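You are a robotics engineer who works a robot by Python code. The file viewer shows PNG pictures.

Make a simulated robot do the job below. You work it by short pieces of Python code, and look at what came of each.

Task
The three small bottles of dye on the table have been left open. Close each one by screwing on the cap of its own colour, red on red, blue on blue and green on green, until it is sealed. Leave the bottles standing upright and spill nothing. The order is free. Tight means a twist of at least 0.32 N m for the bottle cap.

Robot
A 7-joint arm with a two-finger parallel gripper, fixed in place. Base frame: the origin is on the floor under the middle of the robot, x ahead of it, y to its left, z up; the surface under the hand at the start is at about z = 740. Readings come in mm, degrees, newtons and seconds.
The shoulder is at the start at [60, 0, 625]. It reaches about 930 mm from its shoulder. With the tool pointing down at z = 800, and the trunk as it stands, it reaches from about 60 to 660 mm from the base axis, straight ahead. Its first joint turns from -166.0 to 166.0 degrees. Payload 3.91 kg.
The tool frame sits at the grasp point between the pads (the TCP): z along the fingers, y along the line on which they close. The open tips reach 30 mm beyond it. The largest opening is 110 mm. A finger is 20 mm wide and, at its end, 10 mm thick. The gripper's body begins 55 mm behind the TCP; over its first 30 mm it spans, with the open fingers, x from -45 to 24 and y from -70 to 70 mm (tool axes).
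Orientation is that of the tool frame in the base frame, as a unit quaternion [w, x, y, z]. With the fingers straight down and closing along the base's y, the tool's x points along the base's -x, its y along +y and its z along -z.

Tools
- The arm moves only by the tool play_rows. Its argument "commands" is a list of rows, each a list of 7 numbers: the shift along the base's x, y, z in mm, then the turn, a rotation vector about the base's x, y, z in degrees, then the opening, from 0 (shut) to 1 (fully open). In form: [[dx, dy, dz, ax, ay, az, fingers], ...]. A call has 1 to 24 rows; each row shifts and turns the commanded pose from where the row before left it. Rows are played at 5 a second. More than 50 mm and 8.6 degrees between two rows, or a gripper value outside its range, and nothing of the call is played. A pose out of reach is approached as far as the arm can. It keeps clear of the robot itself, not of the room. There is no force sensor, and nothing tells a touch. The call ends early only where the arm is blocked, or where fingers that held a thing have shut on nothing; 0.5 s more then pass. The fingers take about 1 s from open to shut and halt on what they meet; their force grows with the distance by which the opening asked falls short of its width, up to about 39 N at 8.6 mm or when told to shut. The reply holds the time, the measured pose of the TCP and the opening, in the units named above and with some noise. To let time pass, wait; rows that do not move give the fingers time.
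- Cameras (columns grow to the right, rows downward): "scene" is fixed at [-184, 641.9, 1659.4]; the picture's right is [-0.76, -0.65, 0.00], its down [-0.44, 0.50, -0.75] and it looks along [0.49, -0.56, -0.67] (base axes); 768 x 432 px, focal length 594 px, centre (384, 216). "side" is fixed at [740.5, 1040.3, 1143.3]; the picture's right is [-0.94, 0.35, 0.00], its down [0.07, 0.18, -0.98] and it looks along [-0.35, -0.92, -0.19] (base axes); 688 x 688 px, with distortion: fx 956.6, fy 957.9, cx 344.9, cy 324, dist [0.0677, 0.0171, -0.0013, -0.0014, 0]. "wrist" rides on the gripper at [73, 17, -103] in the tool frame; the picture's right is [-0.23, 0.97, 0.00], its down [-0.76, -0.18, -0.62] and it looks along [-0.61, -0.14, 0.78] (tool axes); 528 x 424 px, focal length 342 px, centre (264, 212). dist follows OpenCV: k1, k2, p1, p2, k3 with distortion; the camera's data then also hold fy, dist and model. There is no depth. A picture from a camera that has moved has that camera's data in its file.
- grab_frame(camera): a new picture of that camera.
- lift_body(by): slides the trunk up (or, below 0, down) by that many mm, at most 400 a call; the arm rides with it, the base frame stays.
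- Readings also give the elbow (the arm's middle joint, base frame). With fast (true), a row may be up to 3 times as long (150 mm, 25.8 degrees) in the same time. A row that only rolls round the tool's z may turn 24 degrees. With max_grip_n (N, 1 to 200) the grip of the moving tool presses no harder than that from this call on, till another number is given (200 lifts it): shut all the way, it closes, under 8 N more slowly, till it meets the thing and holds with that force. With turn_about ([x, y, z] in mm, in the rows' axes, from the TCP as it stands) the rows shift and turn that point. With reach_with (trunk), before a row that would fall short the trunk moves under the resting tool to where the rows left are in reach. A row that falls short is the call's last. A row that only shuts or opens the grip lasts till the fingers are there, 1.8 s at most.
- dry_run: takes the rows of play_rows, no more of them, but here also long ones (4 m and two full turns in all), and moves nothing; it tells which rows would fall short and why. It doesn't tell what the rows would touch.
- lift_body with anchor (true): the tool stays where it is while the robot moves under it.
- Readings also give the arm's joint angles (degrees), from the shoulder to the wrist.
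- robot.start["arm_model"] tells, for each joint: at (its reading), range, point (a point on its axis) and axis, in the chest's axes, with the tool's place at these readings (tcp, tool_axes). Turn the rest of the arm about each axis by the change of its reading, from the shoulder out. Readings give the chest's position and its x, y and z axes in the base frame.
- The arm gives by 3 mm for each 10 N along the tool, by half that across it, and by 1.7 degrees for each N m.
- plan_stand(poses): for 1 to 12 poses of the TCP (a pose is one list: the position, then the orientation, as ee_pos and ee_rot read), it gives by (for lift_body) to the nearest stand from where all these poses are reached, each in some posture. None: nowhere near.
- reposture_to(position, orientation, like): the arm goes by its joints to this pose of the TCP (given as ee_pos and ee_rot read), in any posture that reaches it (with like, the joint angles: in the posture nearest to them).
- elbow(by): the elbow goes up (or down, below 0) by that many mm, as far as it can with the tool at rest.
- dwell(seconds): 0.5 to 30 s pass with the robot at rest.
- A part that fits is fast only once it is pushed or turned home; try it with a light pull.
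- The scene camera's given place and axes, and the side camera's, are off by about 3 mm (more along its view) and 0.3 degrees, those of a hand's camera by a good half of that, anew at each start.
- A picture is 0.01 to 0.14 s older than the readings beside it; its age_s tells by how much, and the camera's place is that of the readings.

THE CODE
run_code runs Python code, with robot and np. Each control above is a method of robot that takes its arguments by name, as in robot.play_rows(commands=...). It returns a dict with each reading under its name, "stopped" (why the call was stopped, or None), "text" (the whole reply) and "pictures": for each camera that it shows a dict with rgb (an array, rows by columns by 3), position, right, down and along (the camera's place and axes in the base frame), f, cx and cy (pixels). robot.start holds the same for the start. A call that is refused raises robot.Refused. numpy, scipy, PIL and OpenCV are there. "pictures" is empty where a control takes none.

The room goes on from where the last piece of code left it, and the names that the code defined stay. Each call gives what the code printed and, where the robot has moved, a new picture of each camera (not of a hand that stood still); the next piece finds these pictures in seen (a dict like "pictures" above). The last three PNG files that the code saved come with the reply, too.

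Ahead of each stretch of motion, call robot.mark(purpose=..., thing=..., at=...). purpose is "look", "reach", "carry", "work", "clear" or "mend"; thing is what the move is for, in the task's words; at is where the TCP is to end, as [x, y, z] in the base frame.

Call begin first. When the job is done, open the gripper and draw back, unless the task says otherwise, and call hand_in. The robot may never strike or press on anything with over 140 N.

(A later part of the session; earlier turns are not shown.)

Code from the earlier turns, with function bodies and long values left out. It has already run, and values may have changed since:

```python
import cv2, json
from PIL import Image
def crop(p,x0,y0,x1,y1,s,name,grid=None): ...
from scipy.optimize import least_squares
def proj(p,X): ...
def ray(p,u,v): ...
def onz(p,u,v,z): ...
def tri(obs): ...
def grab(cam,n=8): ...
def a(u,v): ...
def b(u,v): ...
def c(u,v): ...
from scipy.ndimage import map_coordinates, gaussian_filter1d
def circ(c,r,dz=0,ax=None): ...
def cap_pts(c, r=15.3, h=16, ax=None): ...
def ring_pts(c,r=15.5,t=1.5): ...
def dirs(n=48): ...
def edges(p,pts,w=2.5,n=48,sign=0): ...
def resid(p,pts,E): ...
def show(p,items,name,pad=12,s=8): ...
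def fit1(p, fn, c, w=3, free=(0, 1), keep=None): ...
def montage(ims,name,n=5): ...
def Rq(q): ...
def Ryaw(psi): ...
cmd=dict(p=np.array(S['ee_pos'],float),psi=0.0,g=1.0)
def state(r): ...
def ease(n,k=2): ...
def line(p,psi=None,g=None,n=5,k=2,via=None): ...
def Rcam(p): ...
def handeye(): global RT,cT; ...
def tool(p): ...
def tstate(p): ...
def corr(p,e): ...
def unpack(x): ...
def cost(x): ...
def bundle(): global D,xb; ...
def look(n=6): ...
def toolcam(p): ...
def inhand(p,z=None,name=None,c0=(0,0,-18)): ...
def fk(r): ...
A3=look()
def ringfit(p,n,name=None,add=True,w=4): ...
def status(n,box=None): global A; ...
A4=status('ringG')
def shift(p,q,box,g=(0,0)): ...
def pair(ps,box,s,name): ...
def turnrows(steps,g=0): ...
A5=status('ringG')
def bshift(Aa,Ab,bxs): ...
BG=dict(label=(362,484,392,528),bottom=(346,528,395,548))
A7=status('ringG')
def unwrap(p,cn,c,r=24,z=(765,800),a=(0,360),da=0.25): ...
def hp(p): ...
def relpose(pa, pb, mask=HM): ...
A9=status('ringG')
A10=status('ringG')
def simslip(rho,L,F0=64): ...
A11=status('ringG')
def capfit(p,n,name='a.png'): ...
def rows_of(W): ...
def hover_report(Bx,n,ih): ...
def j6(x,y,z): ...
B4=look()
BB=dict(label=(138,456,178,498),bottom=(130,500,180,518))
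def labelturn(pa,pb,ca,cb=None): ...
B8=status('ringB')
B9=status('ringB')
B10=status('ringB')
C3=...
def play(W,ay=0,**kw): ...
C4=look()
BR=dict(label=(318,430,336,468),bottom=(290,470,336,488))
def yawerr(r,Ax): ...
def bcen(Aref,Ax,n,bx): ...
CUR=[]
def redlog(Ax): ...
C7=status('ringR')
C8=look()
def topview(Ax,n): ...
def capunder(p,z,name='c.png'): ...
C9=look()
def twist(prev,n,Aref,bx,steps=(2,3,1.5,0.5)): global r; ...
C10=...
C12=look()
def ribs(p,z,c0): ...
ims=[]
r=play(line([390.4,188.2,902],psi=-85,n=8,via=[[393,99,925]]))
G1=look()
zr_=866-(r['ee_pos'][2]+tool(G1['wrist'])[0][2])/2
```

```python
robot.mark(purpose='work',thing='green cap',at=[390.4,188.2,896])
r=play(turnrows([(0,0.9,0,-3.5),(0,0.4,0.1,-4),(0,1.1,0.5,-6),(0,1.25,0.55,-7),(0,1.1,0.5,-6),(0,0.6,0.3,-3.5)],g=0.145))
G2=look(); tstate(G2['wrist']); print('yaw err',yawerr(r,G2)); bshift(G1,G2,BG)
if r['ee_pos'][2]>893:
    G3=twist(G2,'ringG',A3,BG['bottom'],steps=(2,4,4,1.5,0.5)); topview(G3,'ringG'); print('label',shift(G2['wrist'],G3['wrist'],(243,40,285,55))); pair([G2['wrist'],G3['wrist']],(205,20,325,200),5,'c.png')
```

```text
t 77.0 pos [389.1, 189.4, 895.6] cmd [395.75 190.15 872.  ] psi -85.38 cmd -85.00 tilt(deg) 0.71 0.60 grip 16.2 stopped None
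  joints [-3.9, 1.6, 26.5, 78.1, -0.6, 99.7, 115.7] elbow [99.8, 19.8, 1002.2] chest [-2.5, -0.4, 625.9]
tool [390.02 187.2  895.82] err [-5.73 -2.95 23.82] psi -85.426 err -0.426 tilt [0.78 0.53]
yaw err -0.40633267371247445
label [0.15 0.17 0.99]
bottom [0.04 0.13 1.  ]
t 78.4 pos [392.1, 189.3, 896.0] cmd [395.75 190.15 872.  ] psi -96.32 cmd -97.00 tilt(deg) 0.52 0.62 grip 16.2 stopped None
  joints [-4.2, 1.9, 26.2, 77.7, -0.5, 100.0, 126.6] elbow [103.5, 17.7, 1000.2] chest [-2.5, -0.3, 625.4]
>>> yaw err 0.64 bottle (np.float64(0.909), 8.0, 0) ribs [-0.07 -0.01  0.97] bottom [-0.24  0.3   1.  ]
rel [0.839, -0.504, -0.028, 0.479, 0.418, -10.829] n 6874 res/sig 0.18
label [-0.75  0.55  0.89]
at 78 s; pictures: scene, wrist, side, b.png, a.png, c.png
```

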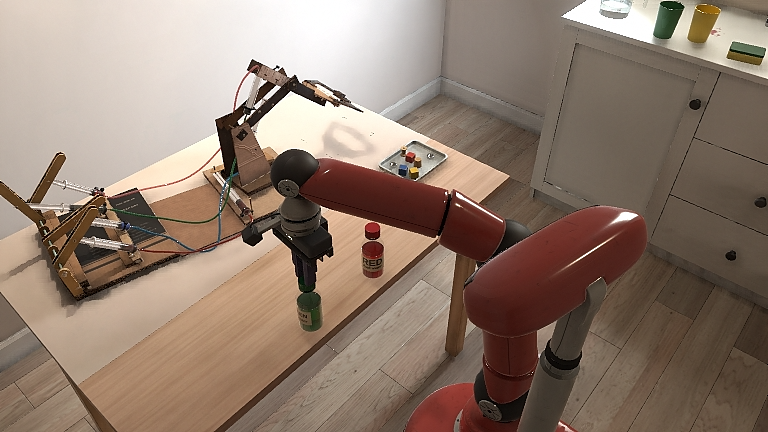

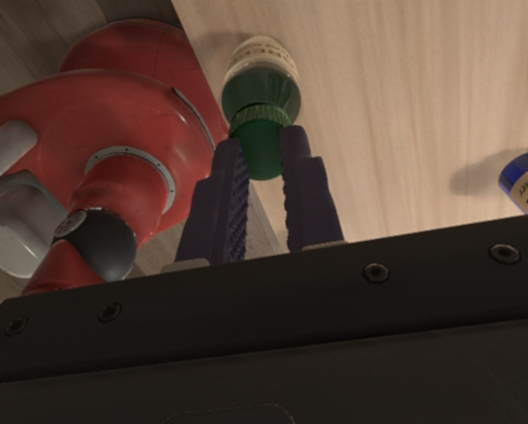

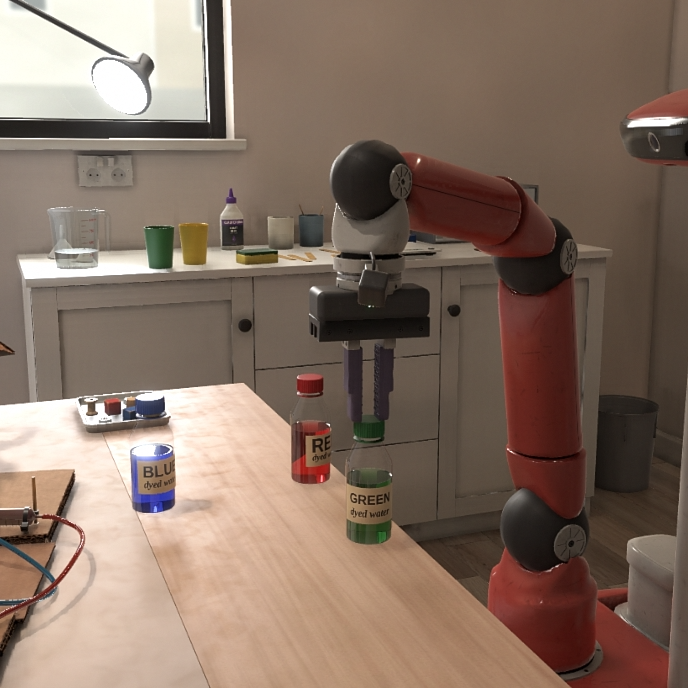

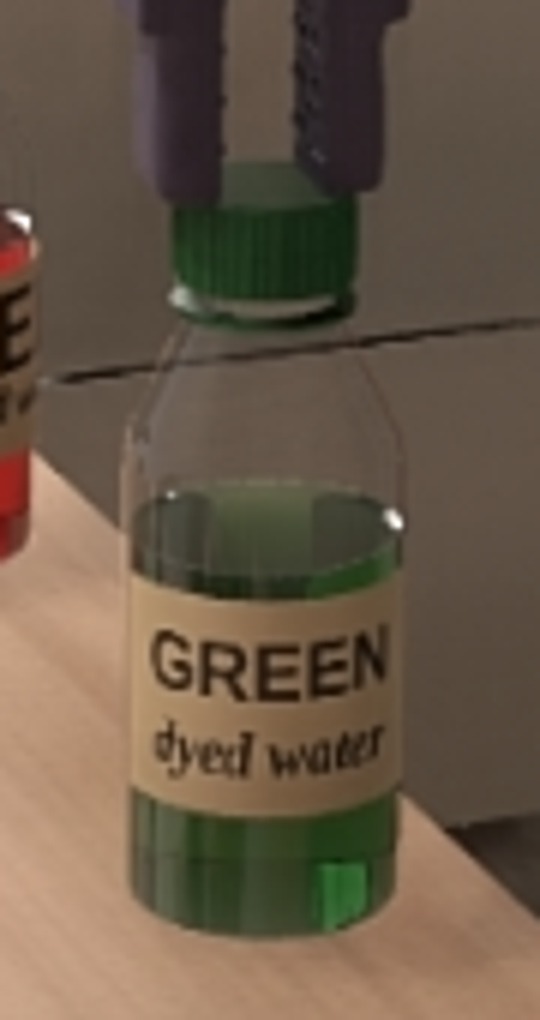

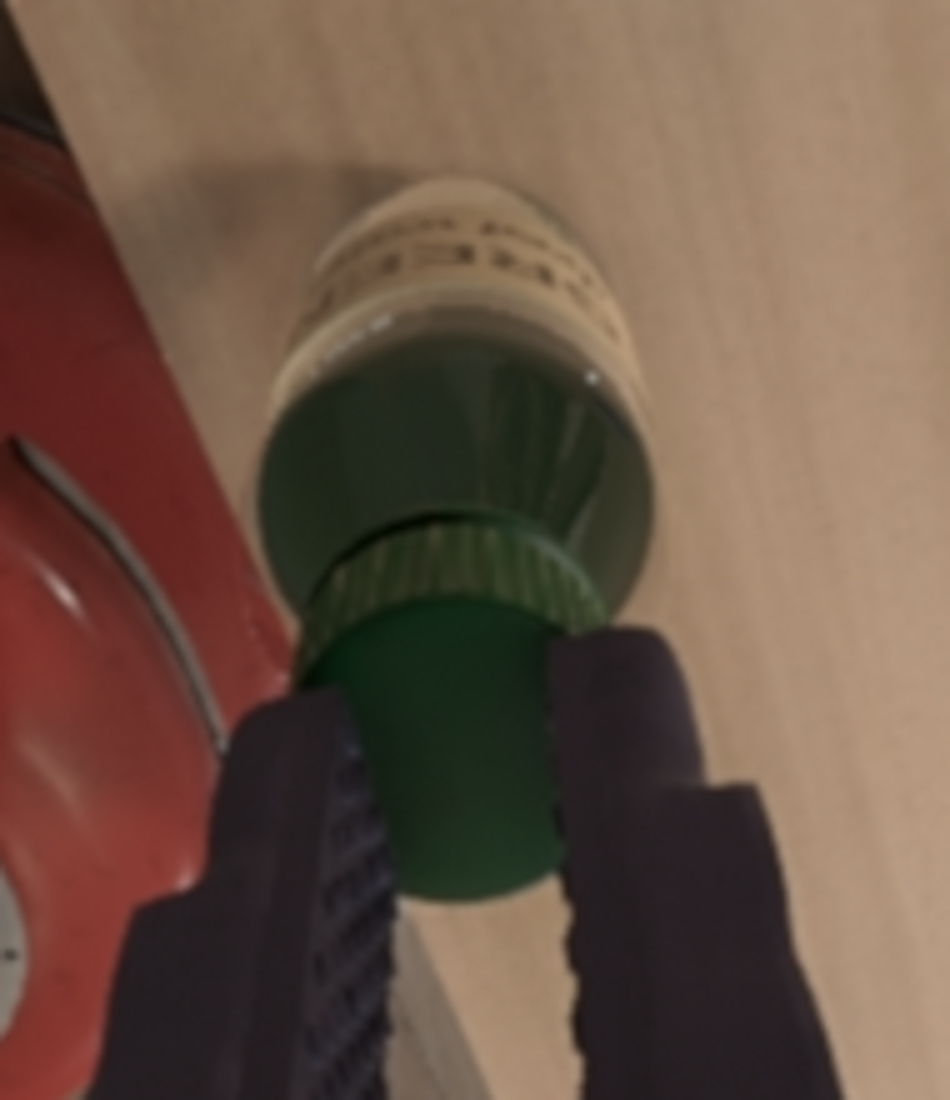

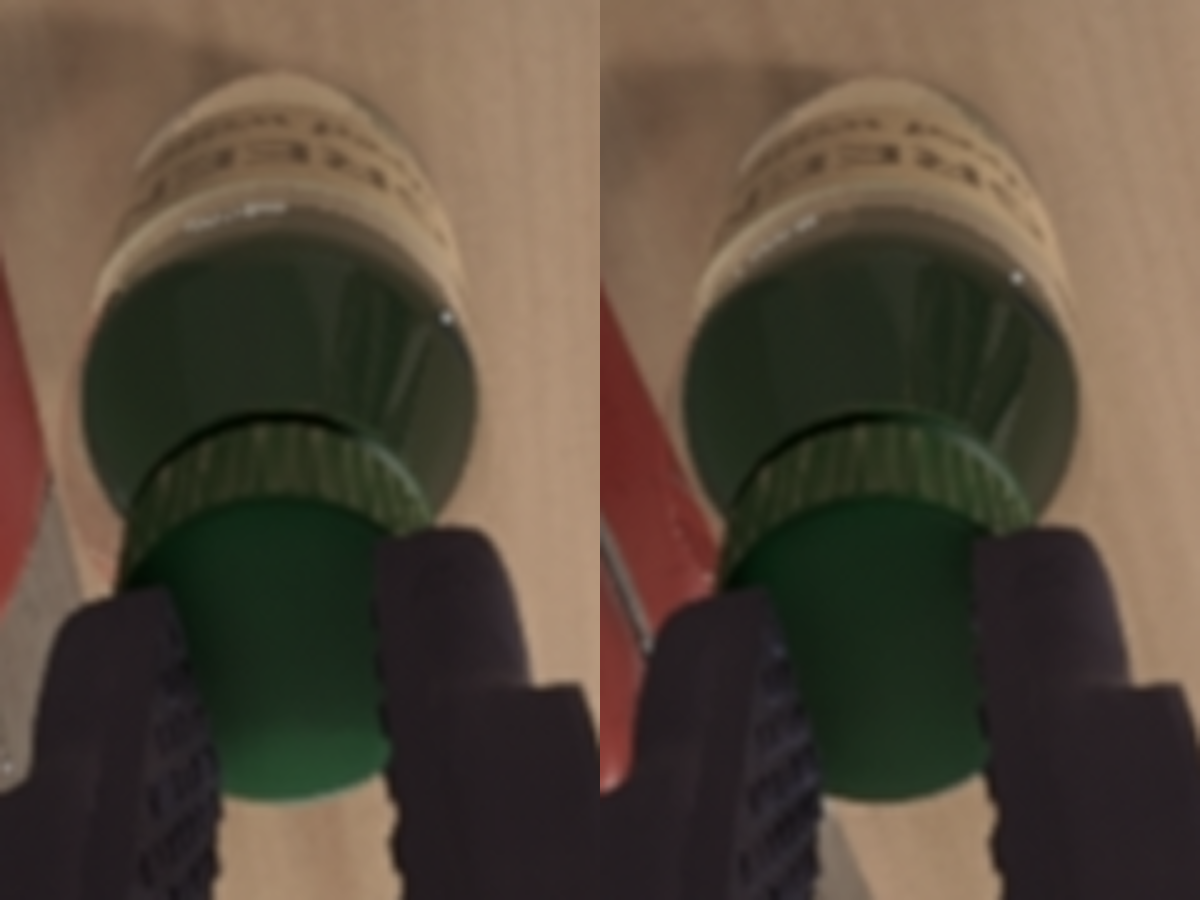

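```python
G4=twist(G3,'ringG',A3,BG['bottom'],steps=(2,4,4,1.5,0.5)); topview(G4,'ringG'); print('label',shift(G3['wrist'],G4['wrist'],(243,40,285,55))); tstate(G4['wrist'])
```

```text
t 79.7 pos [390.5, 190.0, 895.8] cmd [395.75 190.15 872.  ] psi -108.64 cmd -109.00 tilt(deg) 0.81 0.44 grip 16.2 stopped None
  joints [-4.5, 1.7, 26.0, 77.9, -0.6, 99.8, 138.9] elbow [101.1, 16.7, 1000.3] chest [-2.3, -0.3, 625.4]
>>> yaw err 0.41 bottle (np.float64(0.898), 10.75, 0) ribs [-0.05 -0.05  0.98] bottom [0.1  0.25 1.  ]
rel [-0.954, 0.187, -0.248, 0.104, -0.175, -12.171] n 6970 res/sig 0.19
label [ 0.03 -0.32  0.97]
tool [390.78 187.75 895.61] err [-4.97 -2.4  23.61] psi -108.601 err 0.399 tilt [0.92 0.55]
at 80 s; pictures: scene, wrist, side, b.png, a.png
```

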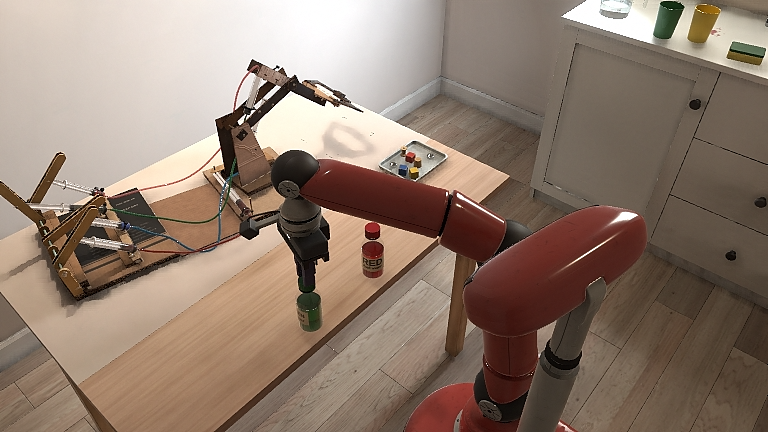

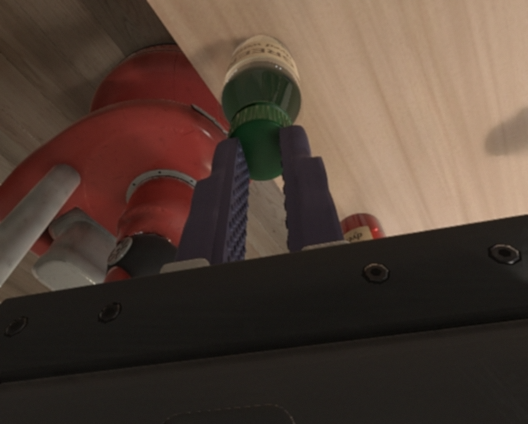

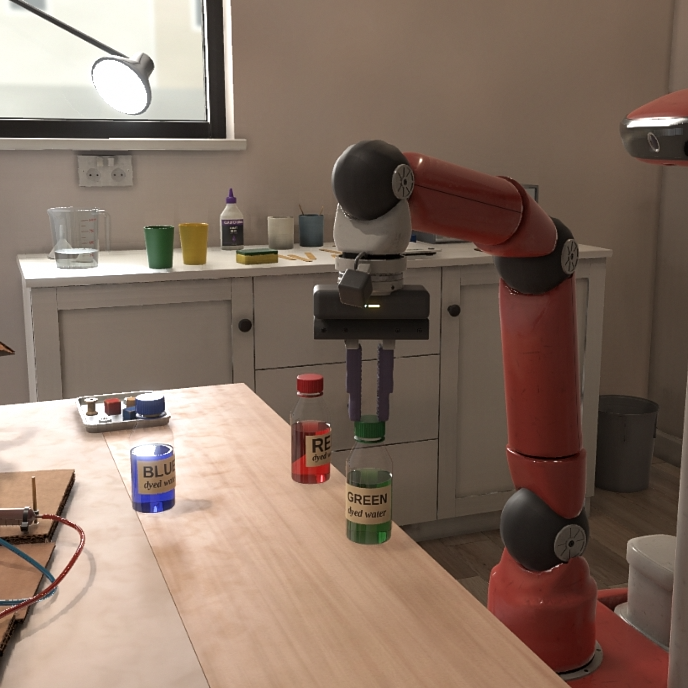

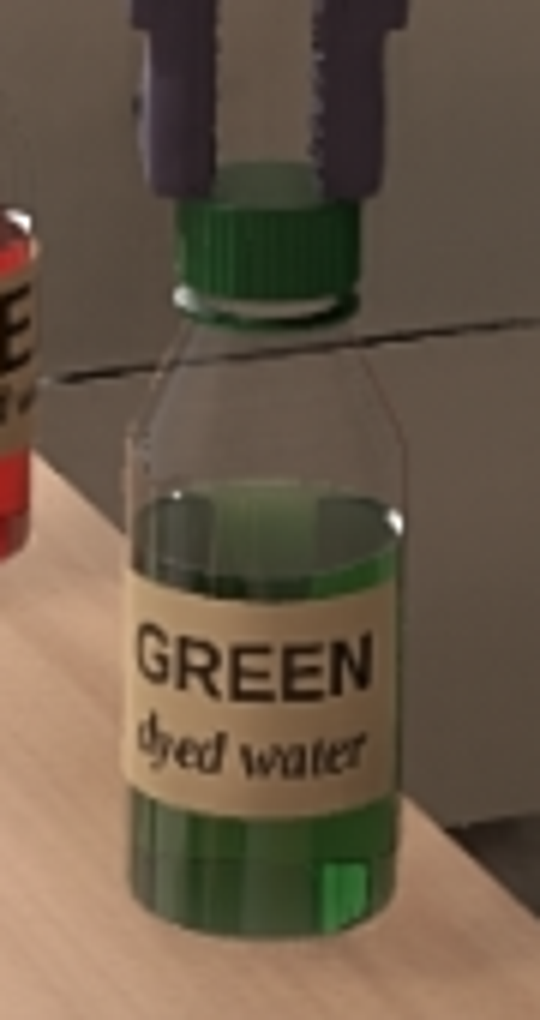

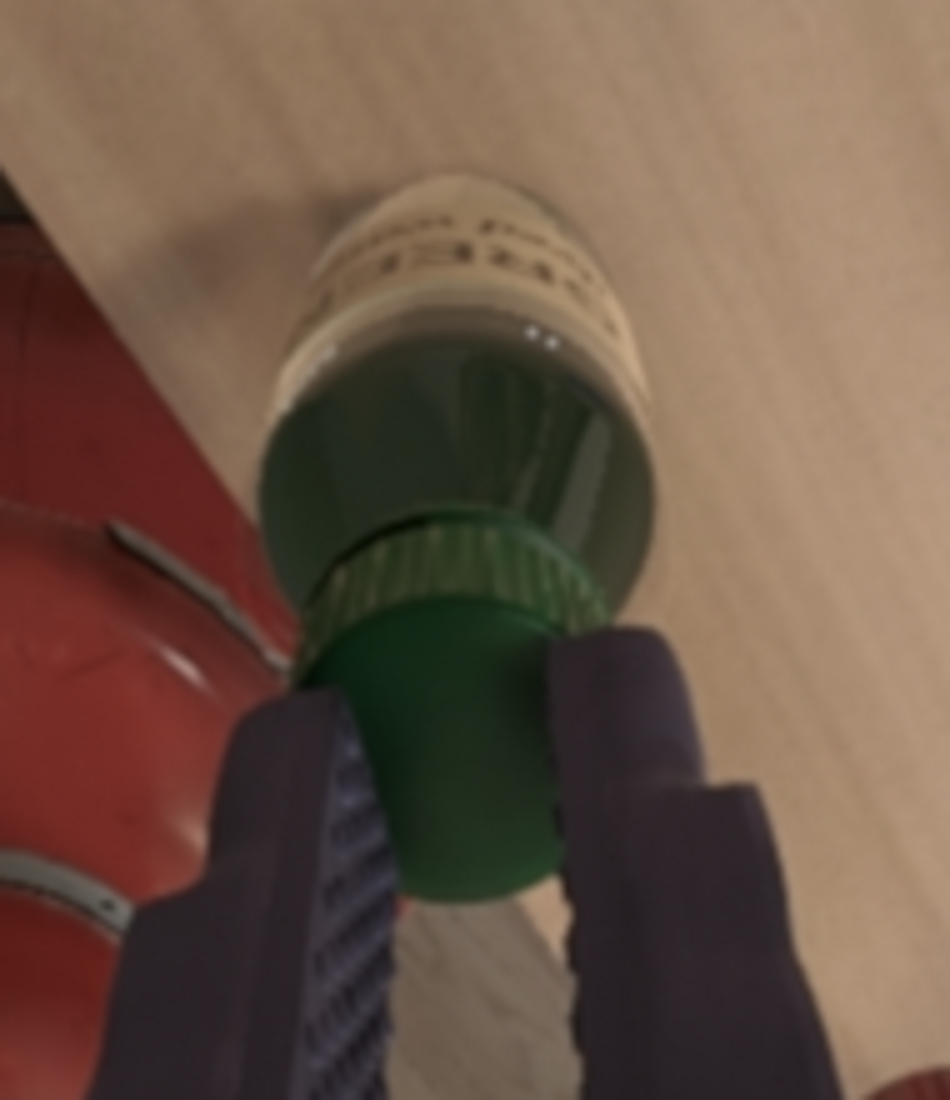

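```python
from scipy.special import erf
def gapfit(Ax,n,Aref,bx,span=(-28,28),dbg=None):
    p=Ax['side']; q=corr(p,D['side']); c_=bcen(Aref,Ax,n,bx); az=np.arctan2(q['position'][1]-c_[1],q['position'][0]-c_[0])
    aa=az+np.radians(np.linspace(*span,200)); P=np.stack([c_[0]+14.3*np.cos(aa),c_[1]+14.3*np.sin(aa),np.full(200,848.)],1); uv=proj(q,P); sc_=np.mean(uv[:,1]-proj(q,P+[0,0,1])[:,1])
    o=np.argsort(uv[:,0]); Y=p['rgb']@[.299,.587,.114]; zs_=[];ys=[]
    for u in range(int(np.ceil(uv[:,0].min())),int(uv[:,0].max())):
        v0=np.interp(u+.5,uv[o,0],uv[o,1])
        for v in range(int(v0)-10,int(v0)+4): zs_.append((v0-v-.5)/sc_); ys.append(Y[v,u])
    zs_=np.array(zs_);ys=np.array(ys); el=np.arctan2(q['position'][2]-848,np.hypot(*(q['position'][:2]-c_[:2])))
    return zs_,ys,el,sc_
import itertools
def fitgap(zs_,ys,el,sc_,g0):
    f=lambda x,z:x[2]+(x[3]-x[2])*.5*(1+erf((z-x[0])*sc_/x[5]))+(x[4]-x[3])*.5*(1+erf((z-x[1])*sc_/x[5]))
    k=(zs_>-2.2)&(zs_<g0+2)
    s=least_squares(lambda x:f(x,zs_[k])-ys[k],[0,g0,25,80,25,.7]); return s.x,s.x[1]-s.x[0]+1.6*np.tan(el),s.fun.std()
img=np.full((900,1200,3),255,np.uint8)
sets=[('G',A4,0),('G',A5,120),('G',A7,251),('G',A9,254),('G',A10,255),('G',A11,255),('G',G1,255),('G',G3,257),('G',G4,257),('R',C4,0)]+[('R',CUR[i][0],th) for i,th in zip(range(1,8),(216,226,235,245,254,262,263))]+[('R',C8,268),('R',C10,270),('R',C12,271),('R',G4,271)]
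for i,(b_,Ax,th) in enumerate(sets):
    dat=gapfit(Ax,'ring'+b_,A3 if b_=='G' else C3,(BG if b_=='G' else BR)['bottom']); x,g,sd_=fitgap(*dat,5.4-th/360*4.2)
    print(b_,th,'gap %.2f'%g,x,'sd %.1f'%sd_)
    ox,oy=(i%6)*200,(i//6)*220
    for z,y in zip(dat[0],dat[1]): cv2.circle(img,(int(ox+50+z*14),int(oy+200-y*1.6)),1,(200,0,0) if b_=='R' else (0,130,0),-1)
Image.fromarray(img).save('a.png')
montage([cv2.resize(np.clip(G1['side']['rgb'][y0:y0+40,x0:x0+44]*1.8,0,255).astype(np.uint8),None,fx=12,fy=12,interpolation=cv2.INTER_CUBIC) for x0,y0 in((347,410),(288,366),(128,388))],'b.png')
```

```text
G 0 gap 5.61 [ 0.2   5.3  37.88 76.37 35.71  0.35] sd 8.0
G 120 gap 4.19 [ 0.45  4.14 27.06 75.74 39.87  0.25] sd 5.0
G 251 gap 2.94 [ 0.14  2.56 18.02 89.6  31.05  0.42] sd 7.0
G 254 gap 2.93 [ 0.36  2.78 27.41 92.56 35.01  0.39] sd 9.5
G 255 gap 2.74 [ 0.27  2.5  28.81 97.23 36.83  0.51] sd 8.1
G 255 gap 3.04 [ 0.28  2.8  30.09 92.73 37.13  0.37] sd 9.5
G 255 gap 3.01 [ 0.37  2.86 35.18 92.42 37.88  0.39] sd 9.8
G 257 gap 2.92 [ 0.17  2.58 38.19 93.98 38.73  0.49] sd 8.6
G 257 gap 2.90 [ 0.35  2.74 35.91 94.09 38.39  0.47] sd 8.2
R 0 gap 4.68 [ 0.09  4.33 38.06 98.15 19.63  0.66] sd 7.9
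R 216 gap 3.15 [  0.21   2.93  28.77 107.03  32.48   0.5 ] sd 3.3
R 226 gap 3.06 [  0.24   2.86  26.09 108.7   32.78   0.57] sd 3.4
R 235 gap 2.99 [  0.25   2.8   37.63 102.95  37.85   0.36] sd 4.3
R 245 gap 2.57 [  0.46   2.6   30.63 117.81  31.18   0.8 ] sd 4.0
R 254 gap 0.92 [  1.26   1.74  35.86 385.63  34.42   1.07] sd 5.8
R 262 gap 0.76 [  1.2    1.53  36.53 495.84  37.43   0.99] sd 7.2
R 263 gap 2.60 [  0.27   2.43  45.18 102.81  40.47   0.48] sd 6.5
R 268 gap 2.59 [  0.23   2.39  45.9  107.13  41.11   0.49] sd 6.0
R 270 gap 2.19 [  0.33   2.09  38.21 116.28  42.04   0.72] sd 5.8
R 271 gap 2.44 [  0.27   2.27  40.05 110.67  41.08   0.65] sd 6.9
R 271 gap 0.73 [  1.2    1.49  39.88 540.13  38.87   0.99] sd 7.0
at 80 s; pictures: a.png, b.png
```

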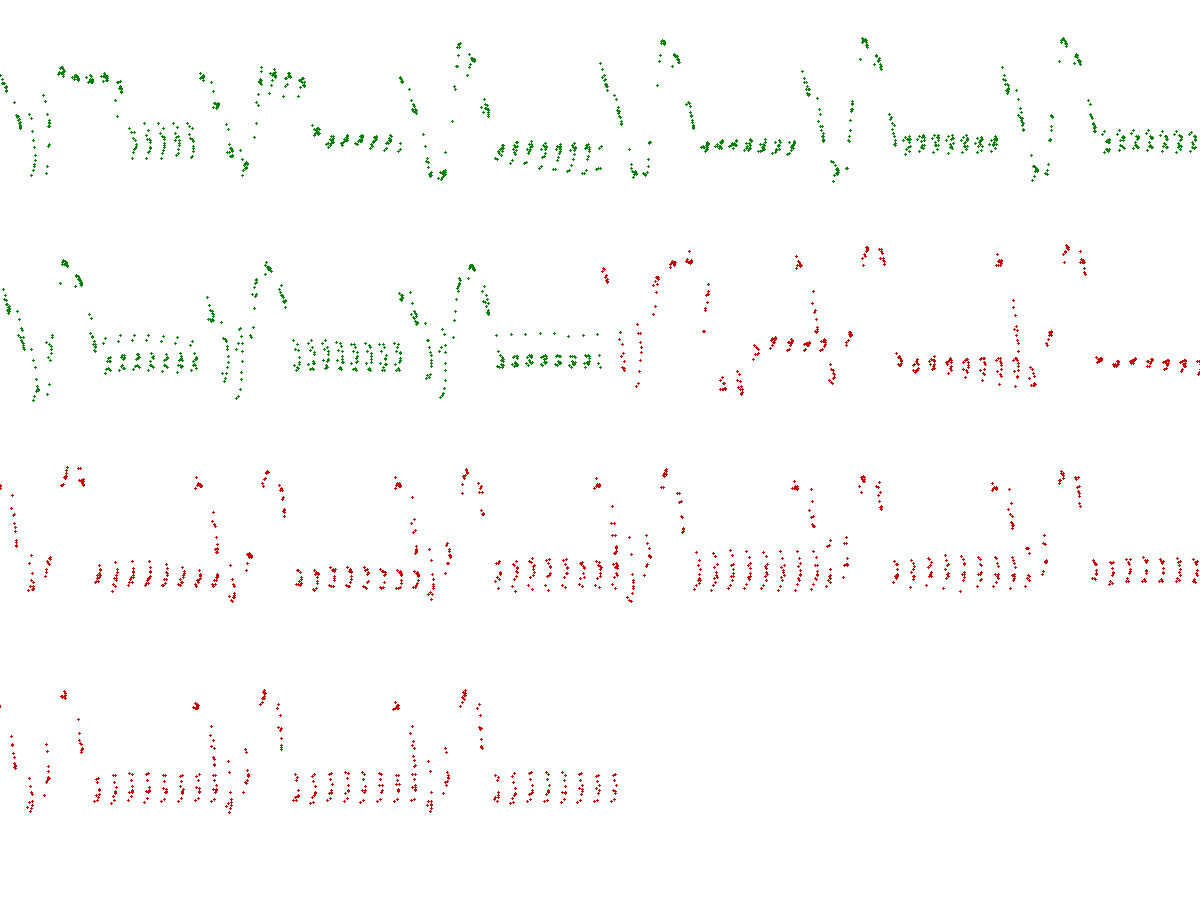

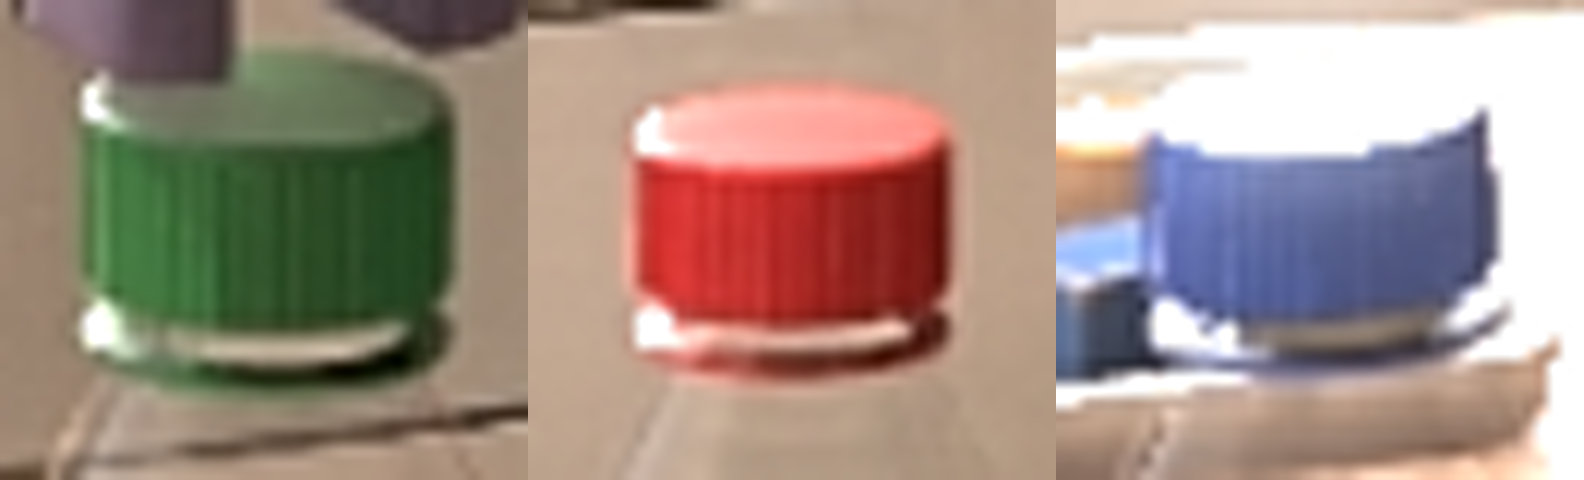

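```python
def prof(Ax,n,Aref,bx,span=(-15,35)):
    p=Ax['side']; q=corr(p,D['side']); c_=bcen(Aref,Ax,n,bx); az=np.arctan2(q['position'][1]-c_[1],q['position'][0]-c_[0])
    aa=az+np.radians(np.linspace(*span,200)); P=np.stack([c_[0]+14.3*np.cos(aa),c_[1]+14.3*np.sin(aa),np.full(200,848.)],1); uv=proj(q,P); sc_=np.mean(uv[:,1]-proj(q,P+[0,0,1])[:,1])
    o=np.argsort(uv[:,0]); zs_=[];ys=[]
    for u in range(int(np.ceil(uv[:,0].min())),int(uv[:,0].max())):
        v0=np.interp(u+.5,uv[o,0],uv[o,1])
        for v in range(int(v0)-10,int(v0)+7): zs_.append((v0-v-.5)/sc_); ys.append(p['rgb'][v,u])
    return np.array(zs_),np.array(ys),np.arctan2(q['position'][2]-848,np.hypot(*(q['position'][:2]-c_[:2]))),sc_
def cap_edge(zs_,ys,el,sc_,g0):
    k=(zs_>-5.2)&(zs_<g0+4); z=zs_[k]; Y=ys[k]@[.299,.587,.114]; Cr=ys[k,0]-Y
    st=lambda z0,s_:.5*(1+erf((z-z0)*sc_/s_))
    def f(x):
        e=lambda z0:(1+0.9)*st(z0,0.62)-0.9*st(z0,1.5)
        Bm=np.stack([1-e(x[0])+e(x[1])-e(x[2]),e(x[0])-e(x[1]),(e(x[0])-e(x[1]))*(z-x[1]),e(x[2])],1); r1_=Bm@np.linalg.lstsq(Bm,Y,rcond=None)[0]-Y
        e=lambda z0:st(z0,x[3])
        Bm=np.stack([1-e(x[0])+e(x[1])-e(x[2]),e(x[0])-e(x[1]),e(x[2])],1); r2_=Bm@np.linalg.lstsq(Bm,Cr,rcond=None)[0]-Cr
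        return np.r_[r1_,r2_*.3,(x[1]-x[0]-3.1)*3]
    s=least_squares(f,[-2.9,0.2,g0,1.5]); return s.x,s.fun.std()
for b_,Ax,th in sets:
    dat=prof(Ax,'ring'+b_,A3 if b_=='G' else C3,(BG if b_=='G' else BR)['bottom'],span=(-20,20)); x,sd_=cap_edge(*dat,5.4-th/360*4.2)
    g=x[2]-x[1]+1.6*np.tan(dat[2]); print(b_,th,'gap %.2f'%g,'start %.2f'%(g+th/90),x,'sd %.1f'%sd_)
pair([C10['wrist'],G3['wrist'],G4['wrist']],(225,90,300,140),7,'a.png')
pair([C7['wrist'],A10['wrist'],B9['wrist']],(225,105,300,155),7,'b.png')
```

```text
G 0 gap 5.93 start 5.93 [-2.93 -0.01  5.4   1.6 ] sd 3.0
G 120 gap 4.66 start 5.99 [-2.36  0.3   4.45  1.59] sd 1.9
G 251 gap 3.38 start 6.17 [-2.85 -0.19  2.68  1.41] sd 2.1
G 254 gap 3.34 start 6.16 [-3.6   0.04  2.87  1.64] sd 1.8
G 255 gap 3.26 start 6.10 [-3.35 -0.    2.75  1.49] sd 2.1
G 255 gap 3.37 start 6.20 [-3.5   0.04  2.89  1.58] sd 2.1
G 255 gap 3.37 start 6.20 [-3.45  0.09  2.95  1.63] sd 2.4
G 257 gap 3.45 start 6.30 [-2.78 -0.18  2.75  1.54] sd 4.7
G 257 gap 3.36 start 6.22 [-2.66  0.04  2.89  1.54] sd 4.1
R 0 gap 4.65 start 4.65 [-2.63  0.17  4.39  1.22] sd 5.3
R 216 gap 3.39 start 5.79 [-2.66  0.12  3.08  1.38] sd 1.7
R 226 gap 3.29 start 5.81 [-2.64  0.15  3.01  1.44] sd 1.7
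R 235 gap 3.23 start 5.84 [-2.6   0.19  2.99  1.34] sd 2.1
R 245 gap 2.91 start 5.64 [-2.54  0.21  2.69  1.4 ] sd 2.1
R 254 gap 2.81 start 5.64 [-2.65  0.19  2.57  1.43] sd 2.9
R 262 gap 2.60 start 5.51 [-2.67  0.2   2.36  1.38] sd 2.8
R 263 gap 2.75 start 5.67 [-2.61  0.19  2.5   1.37] sd 3.5
R 268 gap 2.93 start 5.91 [-2.76  0.03  2.53  1.44] sd 3.4
R 270 gap 2.54 start 5.54 [-2.68  0.16  2.26  1.36] sd 2.8
R 271 gap 2.68 start 5.69 [-2.69  0.09  2.34  1.39] sd 3.4
R 271 gap 2.66 start 5.67 [-2.68  0.13  2.36  1.36] sd 3.5
at 80 s; pictures: a.png, b.png
```

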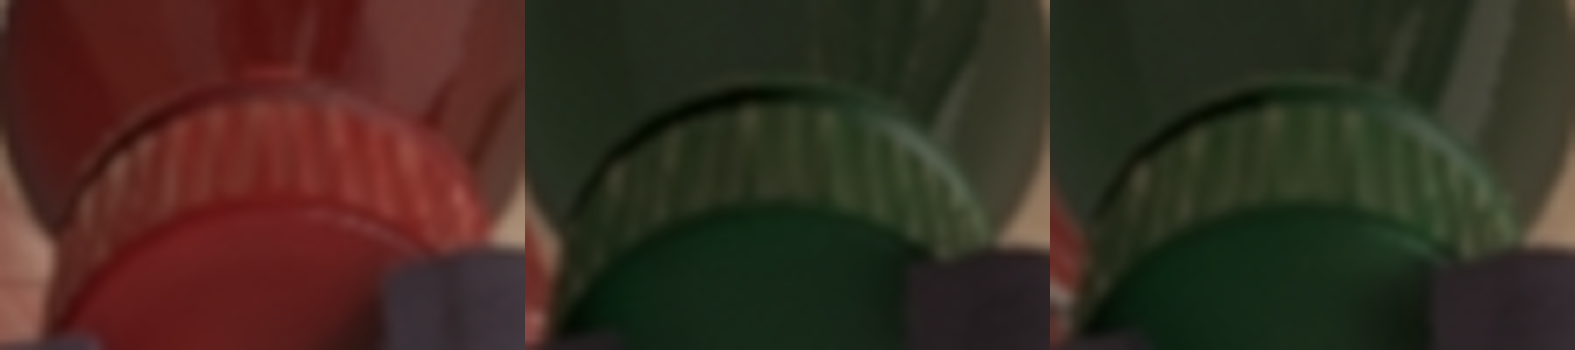

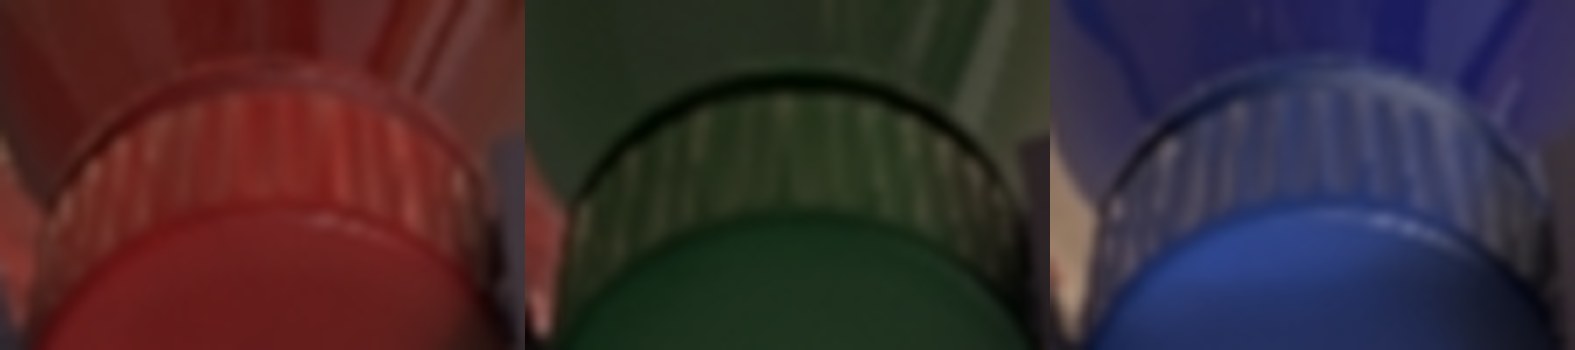

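```python
robot.mark(purpose='mend',thing='green cap',at=[390.4,188.6,896])
def wlabel(pa,pb):
    def U(p):
        q=toolcam(p); aa=np.arange(167-60,167+60,0.25); AA,ZZ=np.meshgrid(np.radians(aa),np.arange(-103,-134,-0.5))
        P=np.stack([-0.3+24.3*np.cos(AA),-2+24.3*np.sin(AA),ZZ],-1).reshape(-1,3); uv=(proj(q,P)-.5).reshape(*AA.shape,2).astype(np.float32)
        g=np.log(cv2.remap(p['rgb'].mean(2).astype(np.float32),uv[...,0],uv[...,1],cv2.INTER_CUBIC)+5); return g-gaussian_filter1d(g,20,axis=1)
    ua,ub=U(pa),U(pb); best=(-1,)
    for k in range(-200,200):
        for dv in range(-8,9,2):
            a_=ua[8:-8,max(k,0):ua.shape[1]+min(k,0)]; b_=ub[8+dv:ub.shape[0]-8+dv,max(-k,0):ub.shape[1]-max(k,0)]; c_=np.corrcoef(a_.ravel(),b_.ravel())[0,1]
            if c_>best[0]: best=(round(float(c_),3),-k*.25,dv)
    return best
print('G2->G4 cap vs bottle',wlabel(G2['wrist'],G4['wrist']))
G5=twist(G4,'ringG',A3,BG['bottom'],steps=(-3,-7,-8,-5,-1.5,-0.5)); print('cap vs bottle',wlabel(G4['wrist'],G5['wrist'])); topview(G5,'ringG')
```

```text
G2->G4 cap vs bottle (0.843, 2.5, 0)
t 81.0 pos [388.8, 188.8, 895.4] cmd [395.75 190.15 872.  ] psi -85.54 cmd -84.00 tilt(deg) 0.62 0.67 grip 16.2 stopped None
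  joints [-4.4, 1.6, 25.9, 78.0, -0.4, 99.9, 115.7] elbow [103.7, 20.3, 999.4] chest [-2.9, -0.3, 625.3]
>>> yaw err -1.49 bottle (np.float64(0.415), 0.0, 0) ribs [0.09 0.15 0.97] bottom [ 1.22 -0.53  0.99]
rel [-0.678, 0.141, 0.325, -0.453, -0.006, 22.932] n 6512 res/sig 0.25
cap vs bottle (0.891, 0.0, 0)
at 81 s; pictures: scene, wrist, side, b.png, a.png
```

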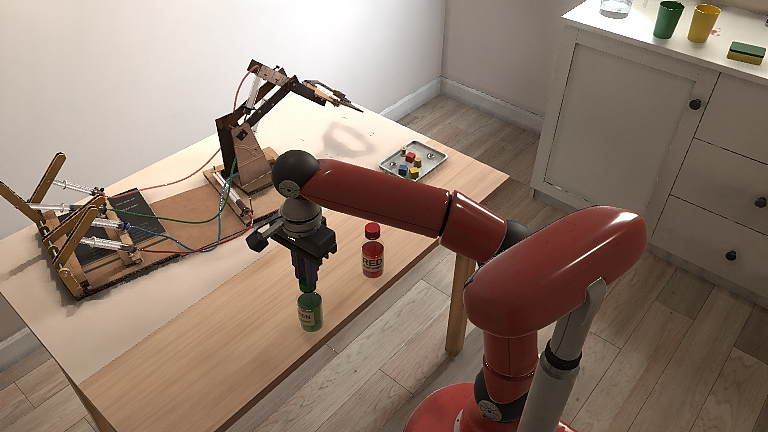

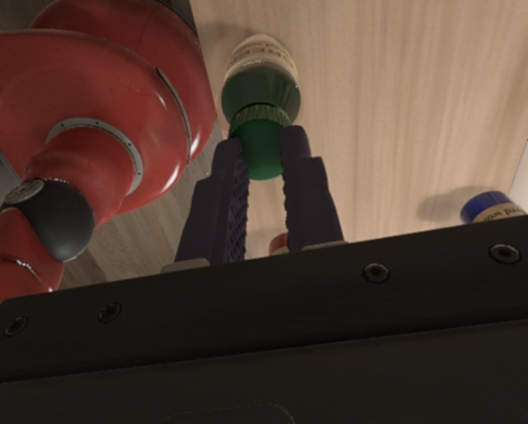

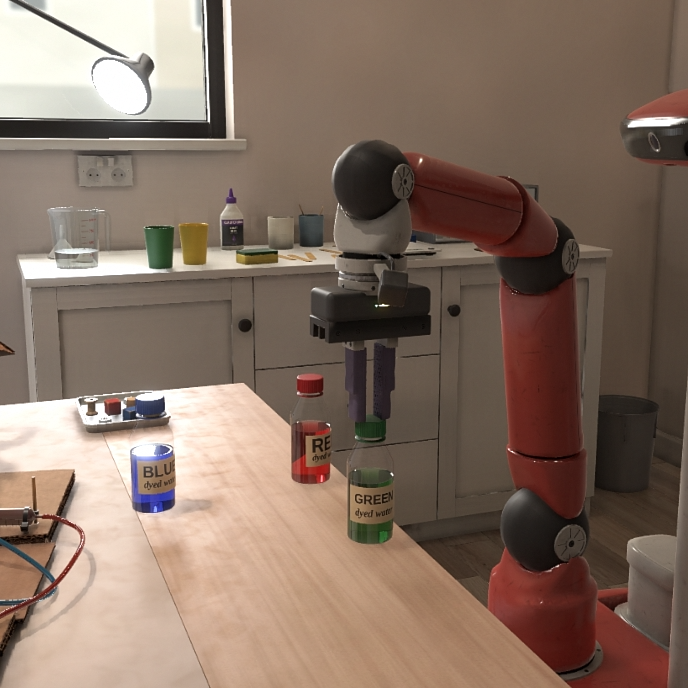

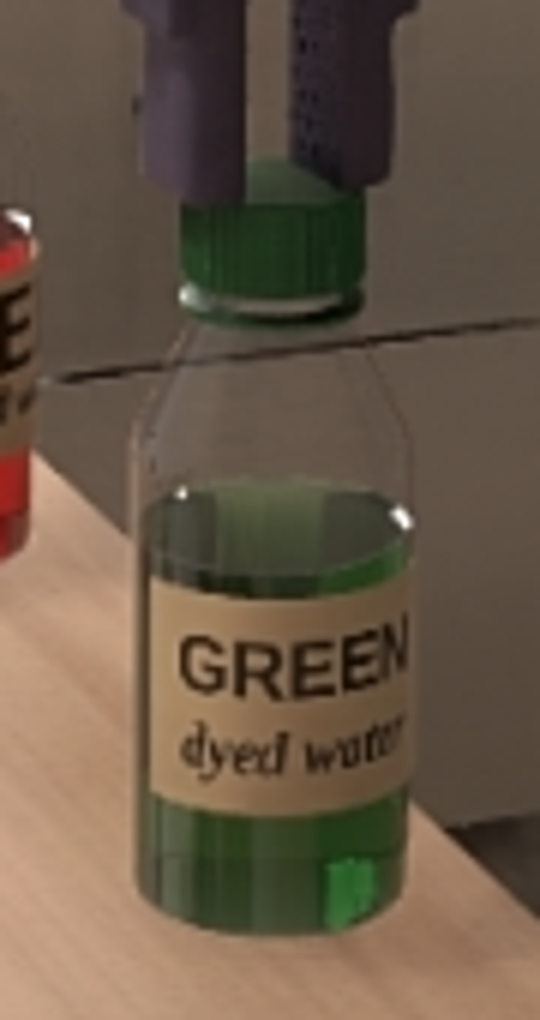

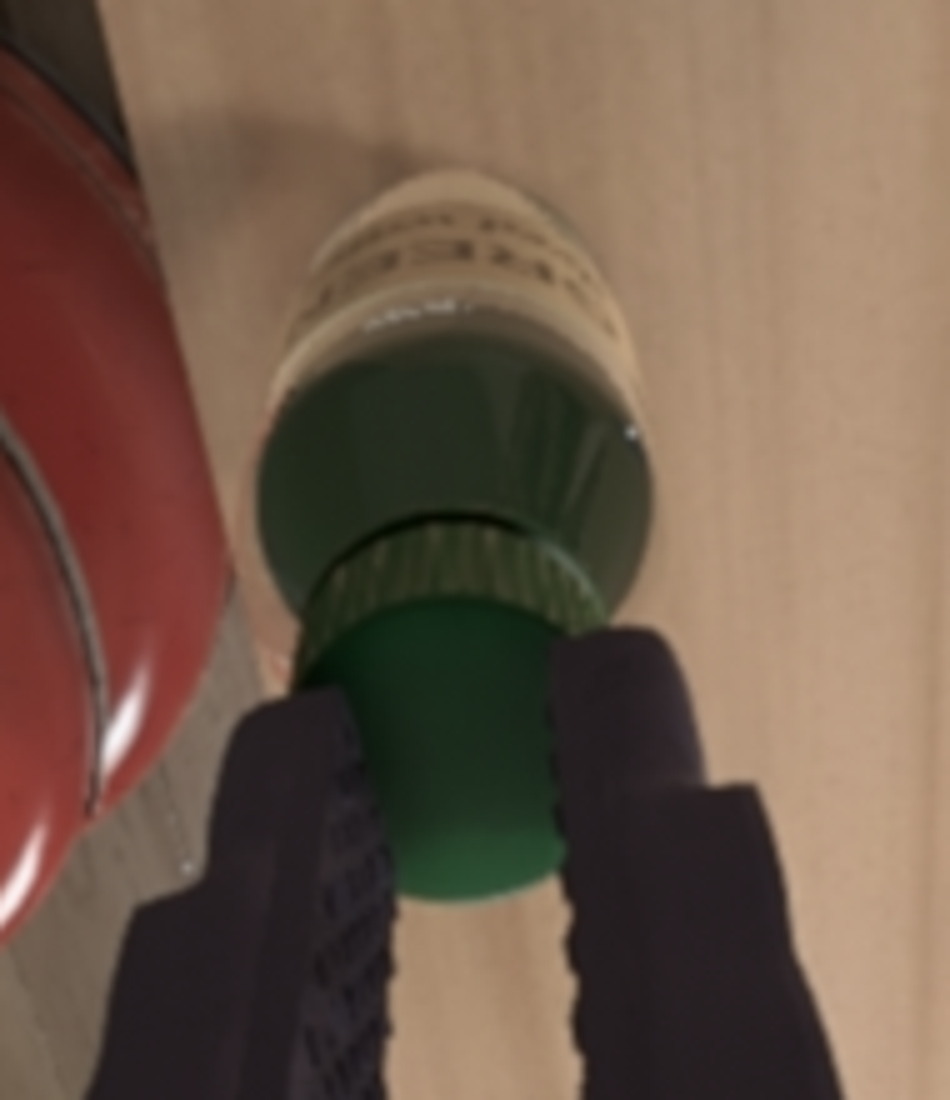

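```python
def zprof(Ax,n,Aref,bx,z0,rr,span,w=4):
    p=Ax['side']; q=corr(p,D['side']); c_=bcen(Aref,Ax,n,bx); az=np.arctan2(q['position'][1]-c_[1],q['position'][0]-c_[0])
    aa=az+np.radians(np.linspace(*span,200)); P=np.stack([c_[0]+rr*np.cos(aa),c_[1]+rr*np.sin(aa),np.full(200,float(z0))],1); uv=proj(q,P); sc_=np.mean(uv[:,1]-proj(q,P+[0,0,1])[:,1])
    o=np.argsort(uv[:,0]); zs_=[];ys=[]
    for u in range(int(np.ceil(uv[:,0].min())),int(uv[:,0].max())):
        v0=np.interp(u+.5,uv[o,0],uv[o,1])
        for v in range(int(v0)-w,int(v0)+w+1): zs_.append(z0+(v0-v-.5)/sc_); ys.append(p['rgb'][v,u])
    return np.array(zs_),np.array(ys)
img=np.full((1000,1400,3),255,np.uint8)
for z in range(840,872): cv2.line(img,((z-840)*44,0),((z-840)*44,999),(200,200,200) if z%5 else (120,120,120),1)
for row,(n,Aref,bx,lst) in enumerate([('ringG',A3,BG['bottom'],[A11,B10,C12,A10,A9]),('ringR',C3,BR['bottom'],[C8,G4,G5,C10,C9]),('ringB',B4,BB['bottom'],[B10,C12,G4,B8])]):
    for Ax in lst:
        z,y=zprof(Ax,n,Aref,bx,856,15,(-20,20),16)
        for zz,yy in zip(z,y):
            for k,col in enumerate([(220,0,0),(0,150,0),(0,0,230)]): cv2.circle(img,(int((zz-840)*44),int(row*333+325-min(yy[k],150)*2.1)),1,col,-1)
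Image.fromarray(img).save('a.png')
def edgez(z,y):
    Y=y@[.299,.587,.114]; s=least_squares(lambda x:x[2]+x[3]*erf((z-x[0])/x[1])-Y,[z.mean(),.7,Y.mean(),0.1]); return round(s.x[0],2)
for n,Aref,bx,lst,sp in [('ringG',A3,BG['bottom'],[A11,C12,G5],(-10,30)),('ringR',C3,BR['bottom'],[C8,G4,G5],(-5,30)),('ringB',B4,BB['bottom'],[B10,G5],(-10,30))]:
    for Ax in lst: print(n,'label top',edgez(*zprof(Ax,n,Aref,bx,798.5,24.3,sp,3)),'label bottom',edgez(*zprof(Ax,n,Aref,bx,762,24.3,sp,3)),'cap top',edgez(*zprof(Ax,n,Aref,bx,866,14.6,(-20,20),3)))
```

```text
ringG label top 787.98 label bottom 766.17 cap top 866.85
ringG label top 795.89 label bottom 764.64 cap top 866.33
ringG label top 795.88 label bottom 764.8 cap top 867.17
ringR label top 798.8 label bottom 764.91 cap top 866.34
ringR label top 798.57 label bottom 764.98 cap top 866.2
ringR label top 798.83 label bottom 764.99 cap top 866.21
ringB label top 773.49 label bottom 764.6 cap top 865.38
ringB label top 774.75 label bottom 764.62 cap top 865.36
at 81 s; pictures: a.png
```

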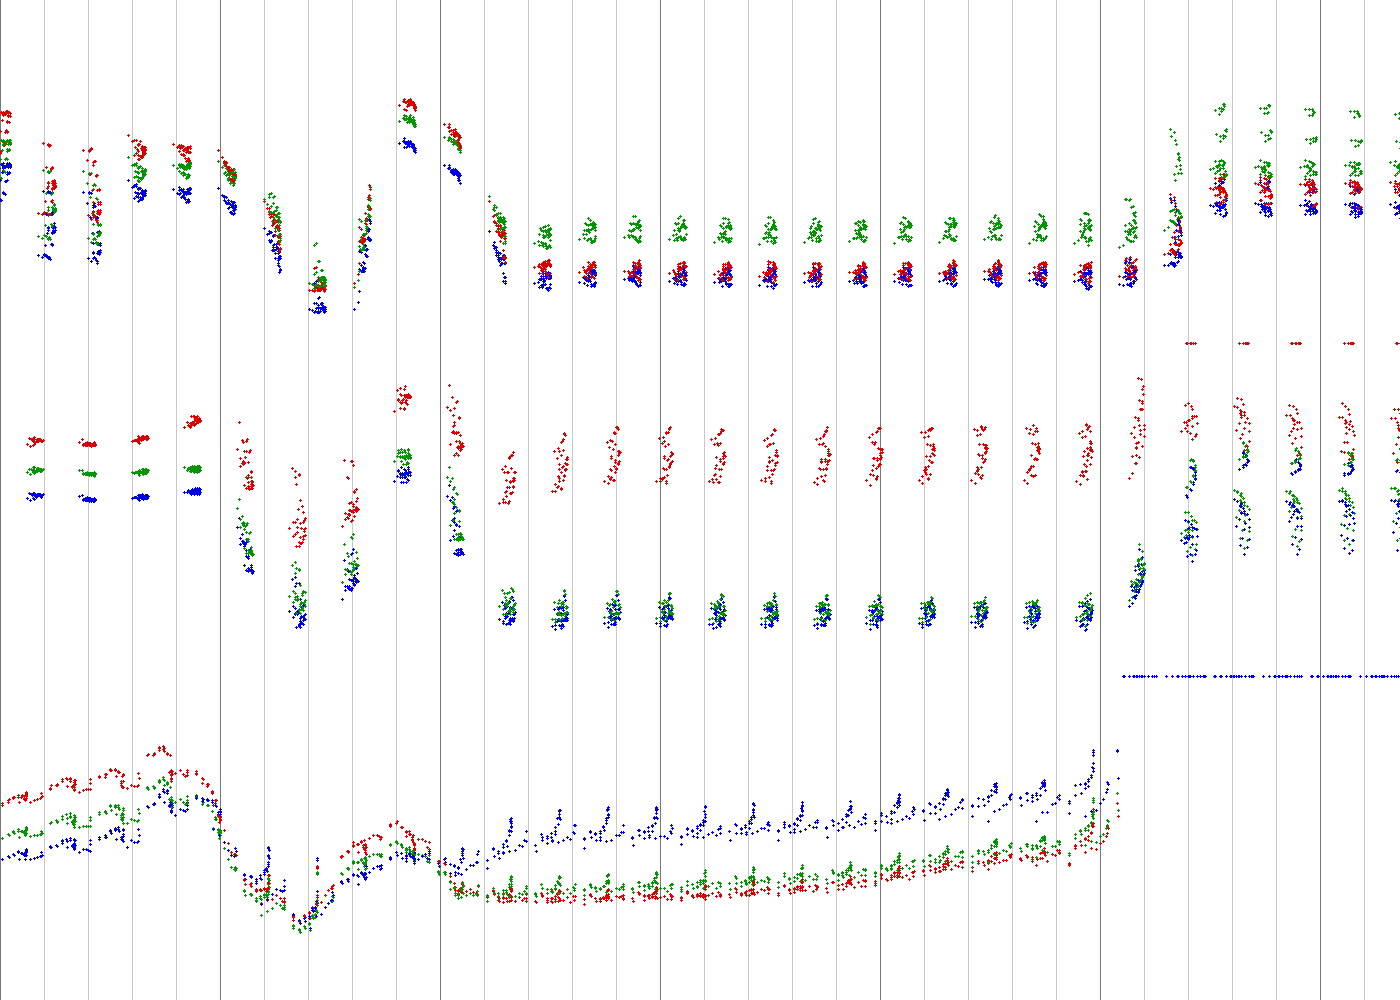

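```python
robot.mark(purpose='clear',thing='green cap',at=[390.4,188.2,902])
r=play(line([390.6,188.2,896.5],n=4,k=1)+[[390.6,188.2,902,cmd['psi'],0.145]])
robot.mark(purpose='reach',thing='blue cap',at=[581.4,29.6,896])
W=line([581.8,30.2,903],n=8,via=[[440,147,922],[555,52,909]]); print(np.array(W)[:,:3].round(1).tolist())
r=play(W)
H1=look(); tstate(H1['wrist']); print('yaw err',yawerr(r,H1)); bshift(G5,H1,BG); bshift(G5,H1,BB); topview(H1,'ringB')
zr_=865.8-(r['ee_pos'][2]+tool(H1['wrist'])[0][2])/2; print(zr_); off=capunder(H1['wrist'],zr_)
```

```text
t 82.4 pos [390.0, 186.9, 901.3] cmd [390.6 188.2 902. ] psi -84.16 cmd -84.00 tilt(deg) -0.09 0.24 grip 16.2 stopped None
  joints [-4.4, 1.5, 25.7, 76.8, -0.3, 101.7, 114.3] elbow [103.7, 20.3, 999.4] chest [0.0, 0.6, 624.4]
[[399.4, 180.9, 905.0], [420.1, 163.7, 909.4], [456.2, 133.8, 912.5], [494.7, 101.9, 912.2], [531.3, 71.7, 909.9], [561.8, 46.6, 906.4], [576.5, 34.5, 904.1], [581.8, 30.2, 903.0]]
t 84.4 pos [581.8, 29.0, 903.4] cmd [581.8  30.2 903. ] psi -84.16 cmd -84.00 tilt(deg) -0.02 0.32 grip 16.2 stopped None
  joints [3.6, 30.8, 16.9, 34.8, -9.1, 115.1, 91.3] elbow [280.6, -4.3, 926.6] chest [1.1, 0.9, 625.5]
tool [581.31  29.26 901.56] err [-0.49 -0.94 -1.44] psi -84.116 err -0.116 tilt [-0.11  0.31]
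yaw err -0.15330097651981114
label [ 0.59 -0.09  0.97]
bottom [ 0.03 -0.08  1.  ]
label [0.05 0.02 1.  ]
bottom [ 0.02 -0.01  1.  ]
-36.68094895688796
cap in hand frame [-1.2   0.94] base [0.81 1.29 0.01]
at 84 s; pictures: scene, wrist, side, b.png, a.png, c.png
```

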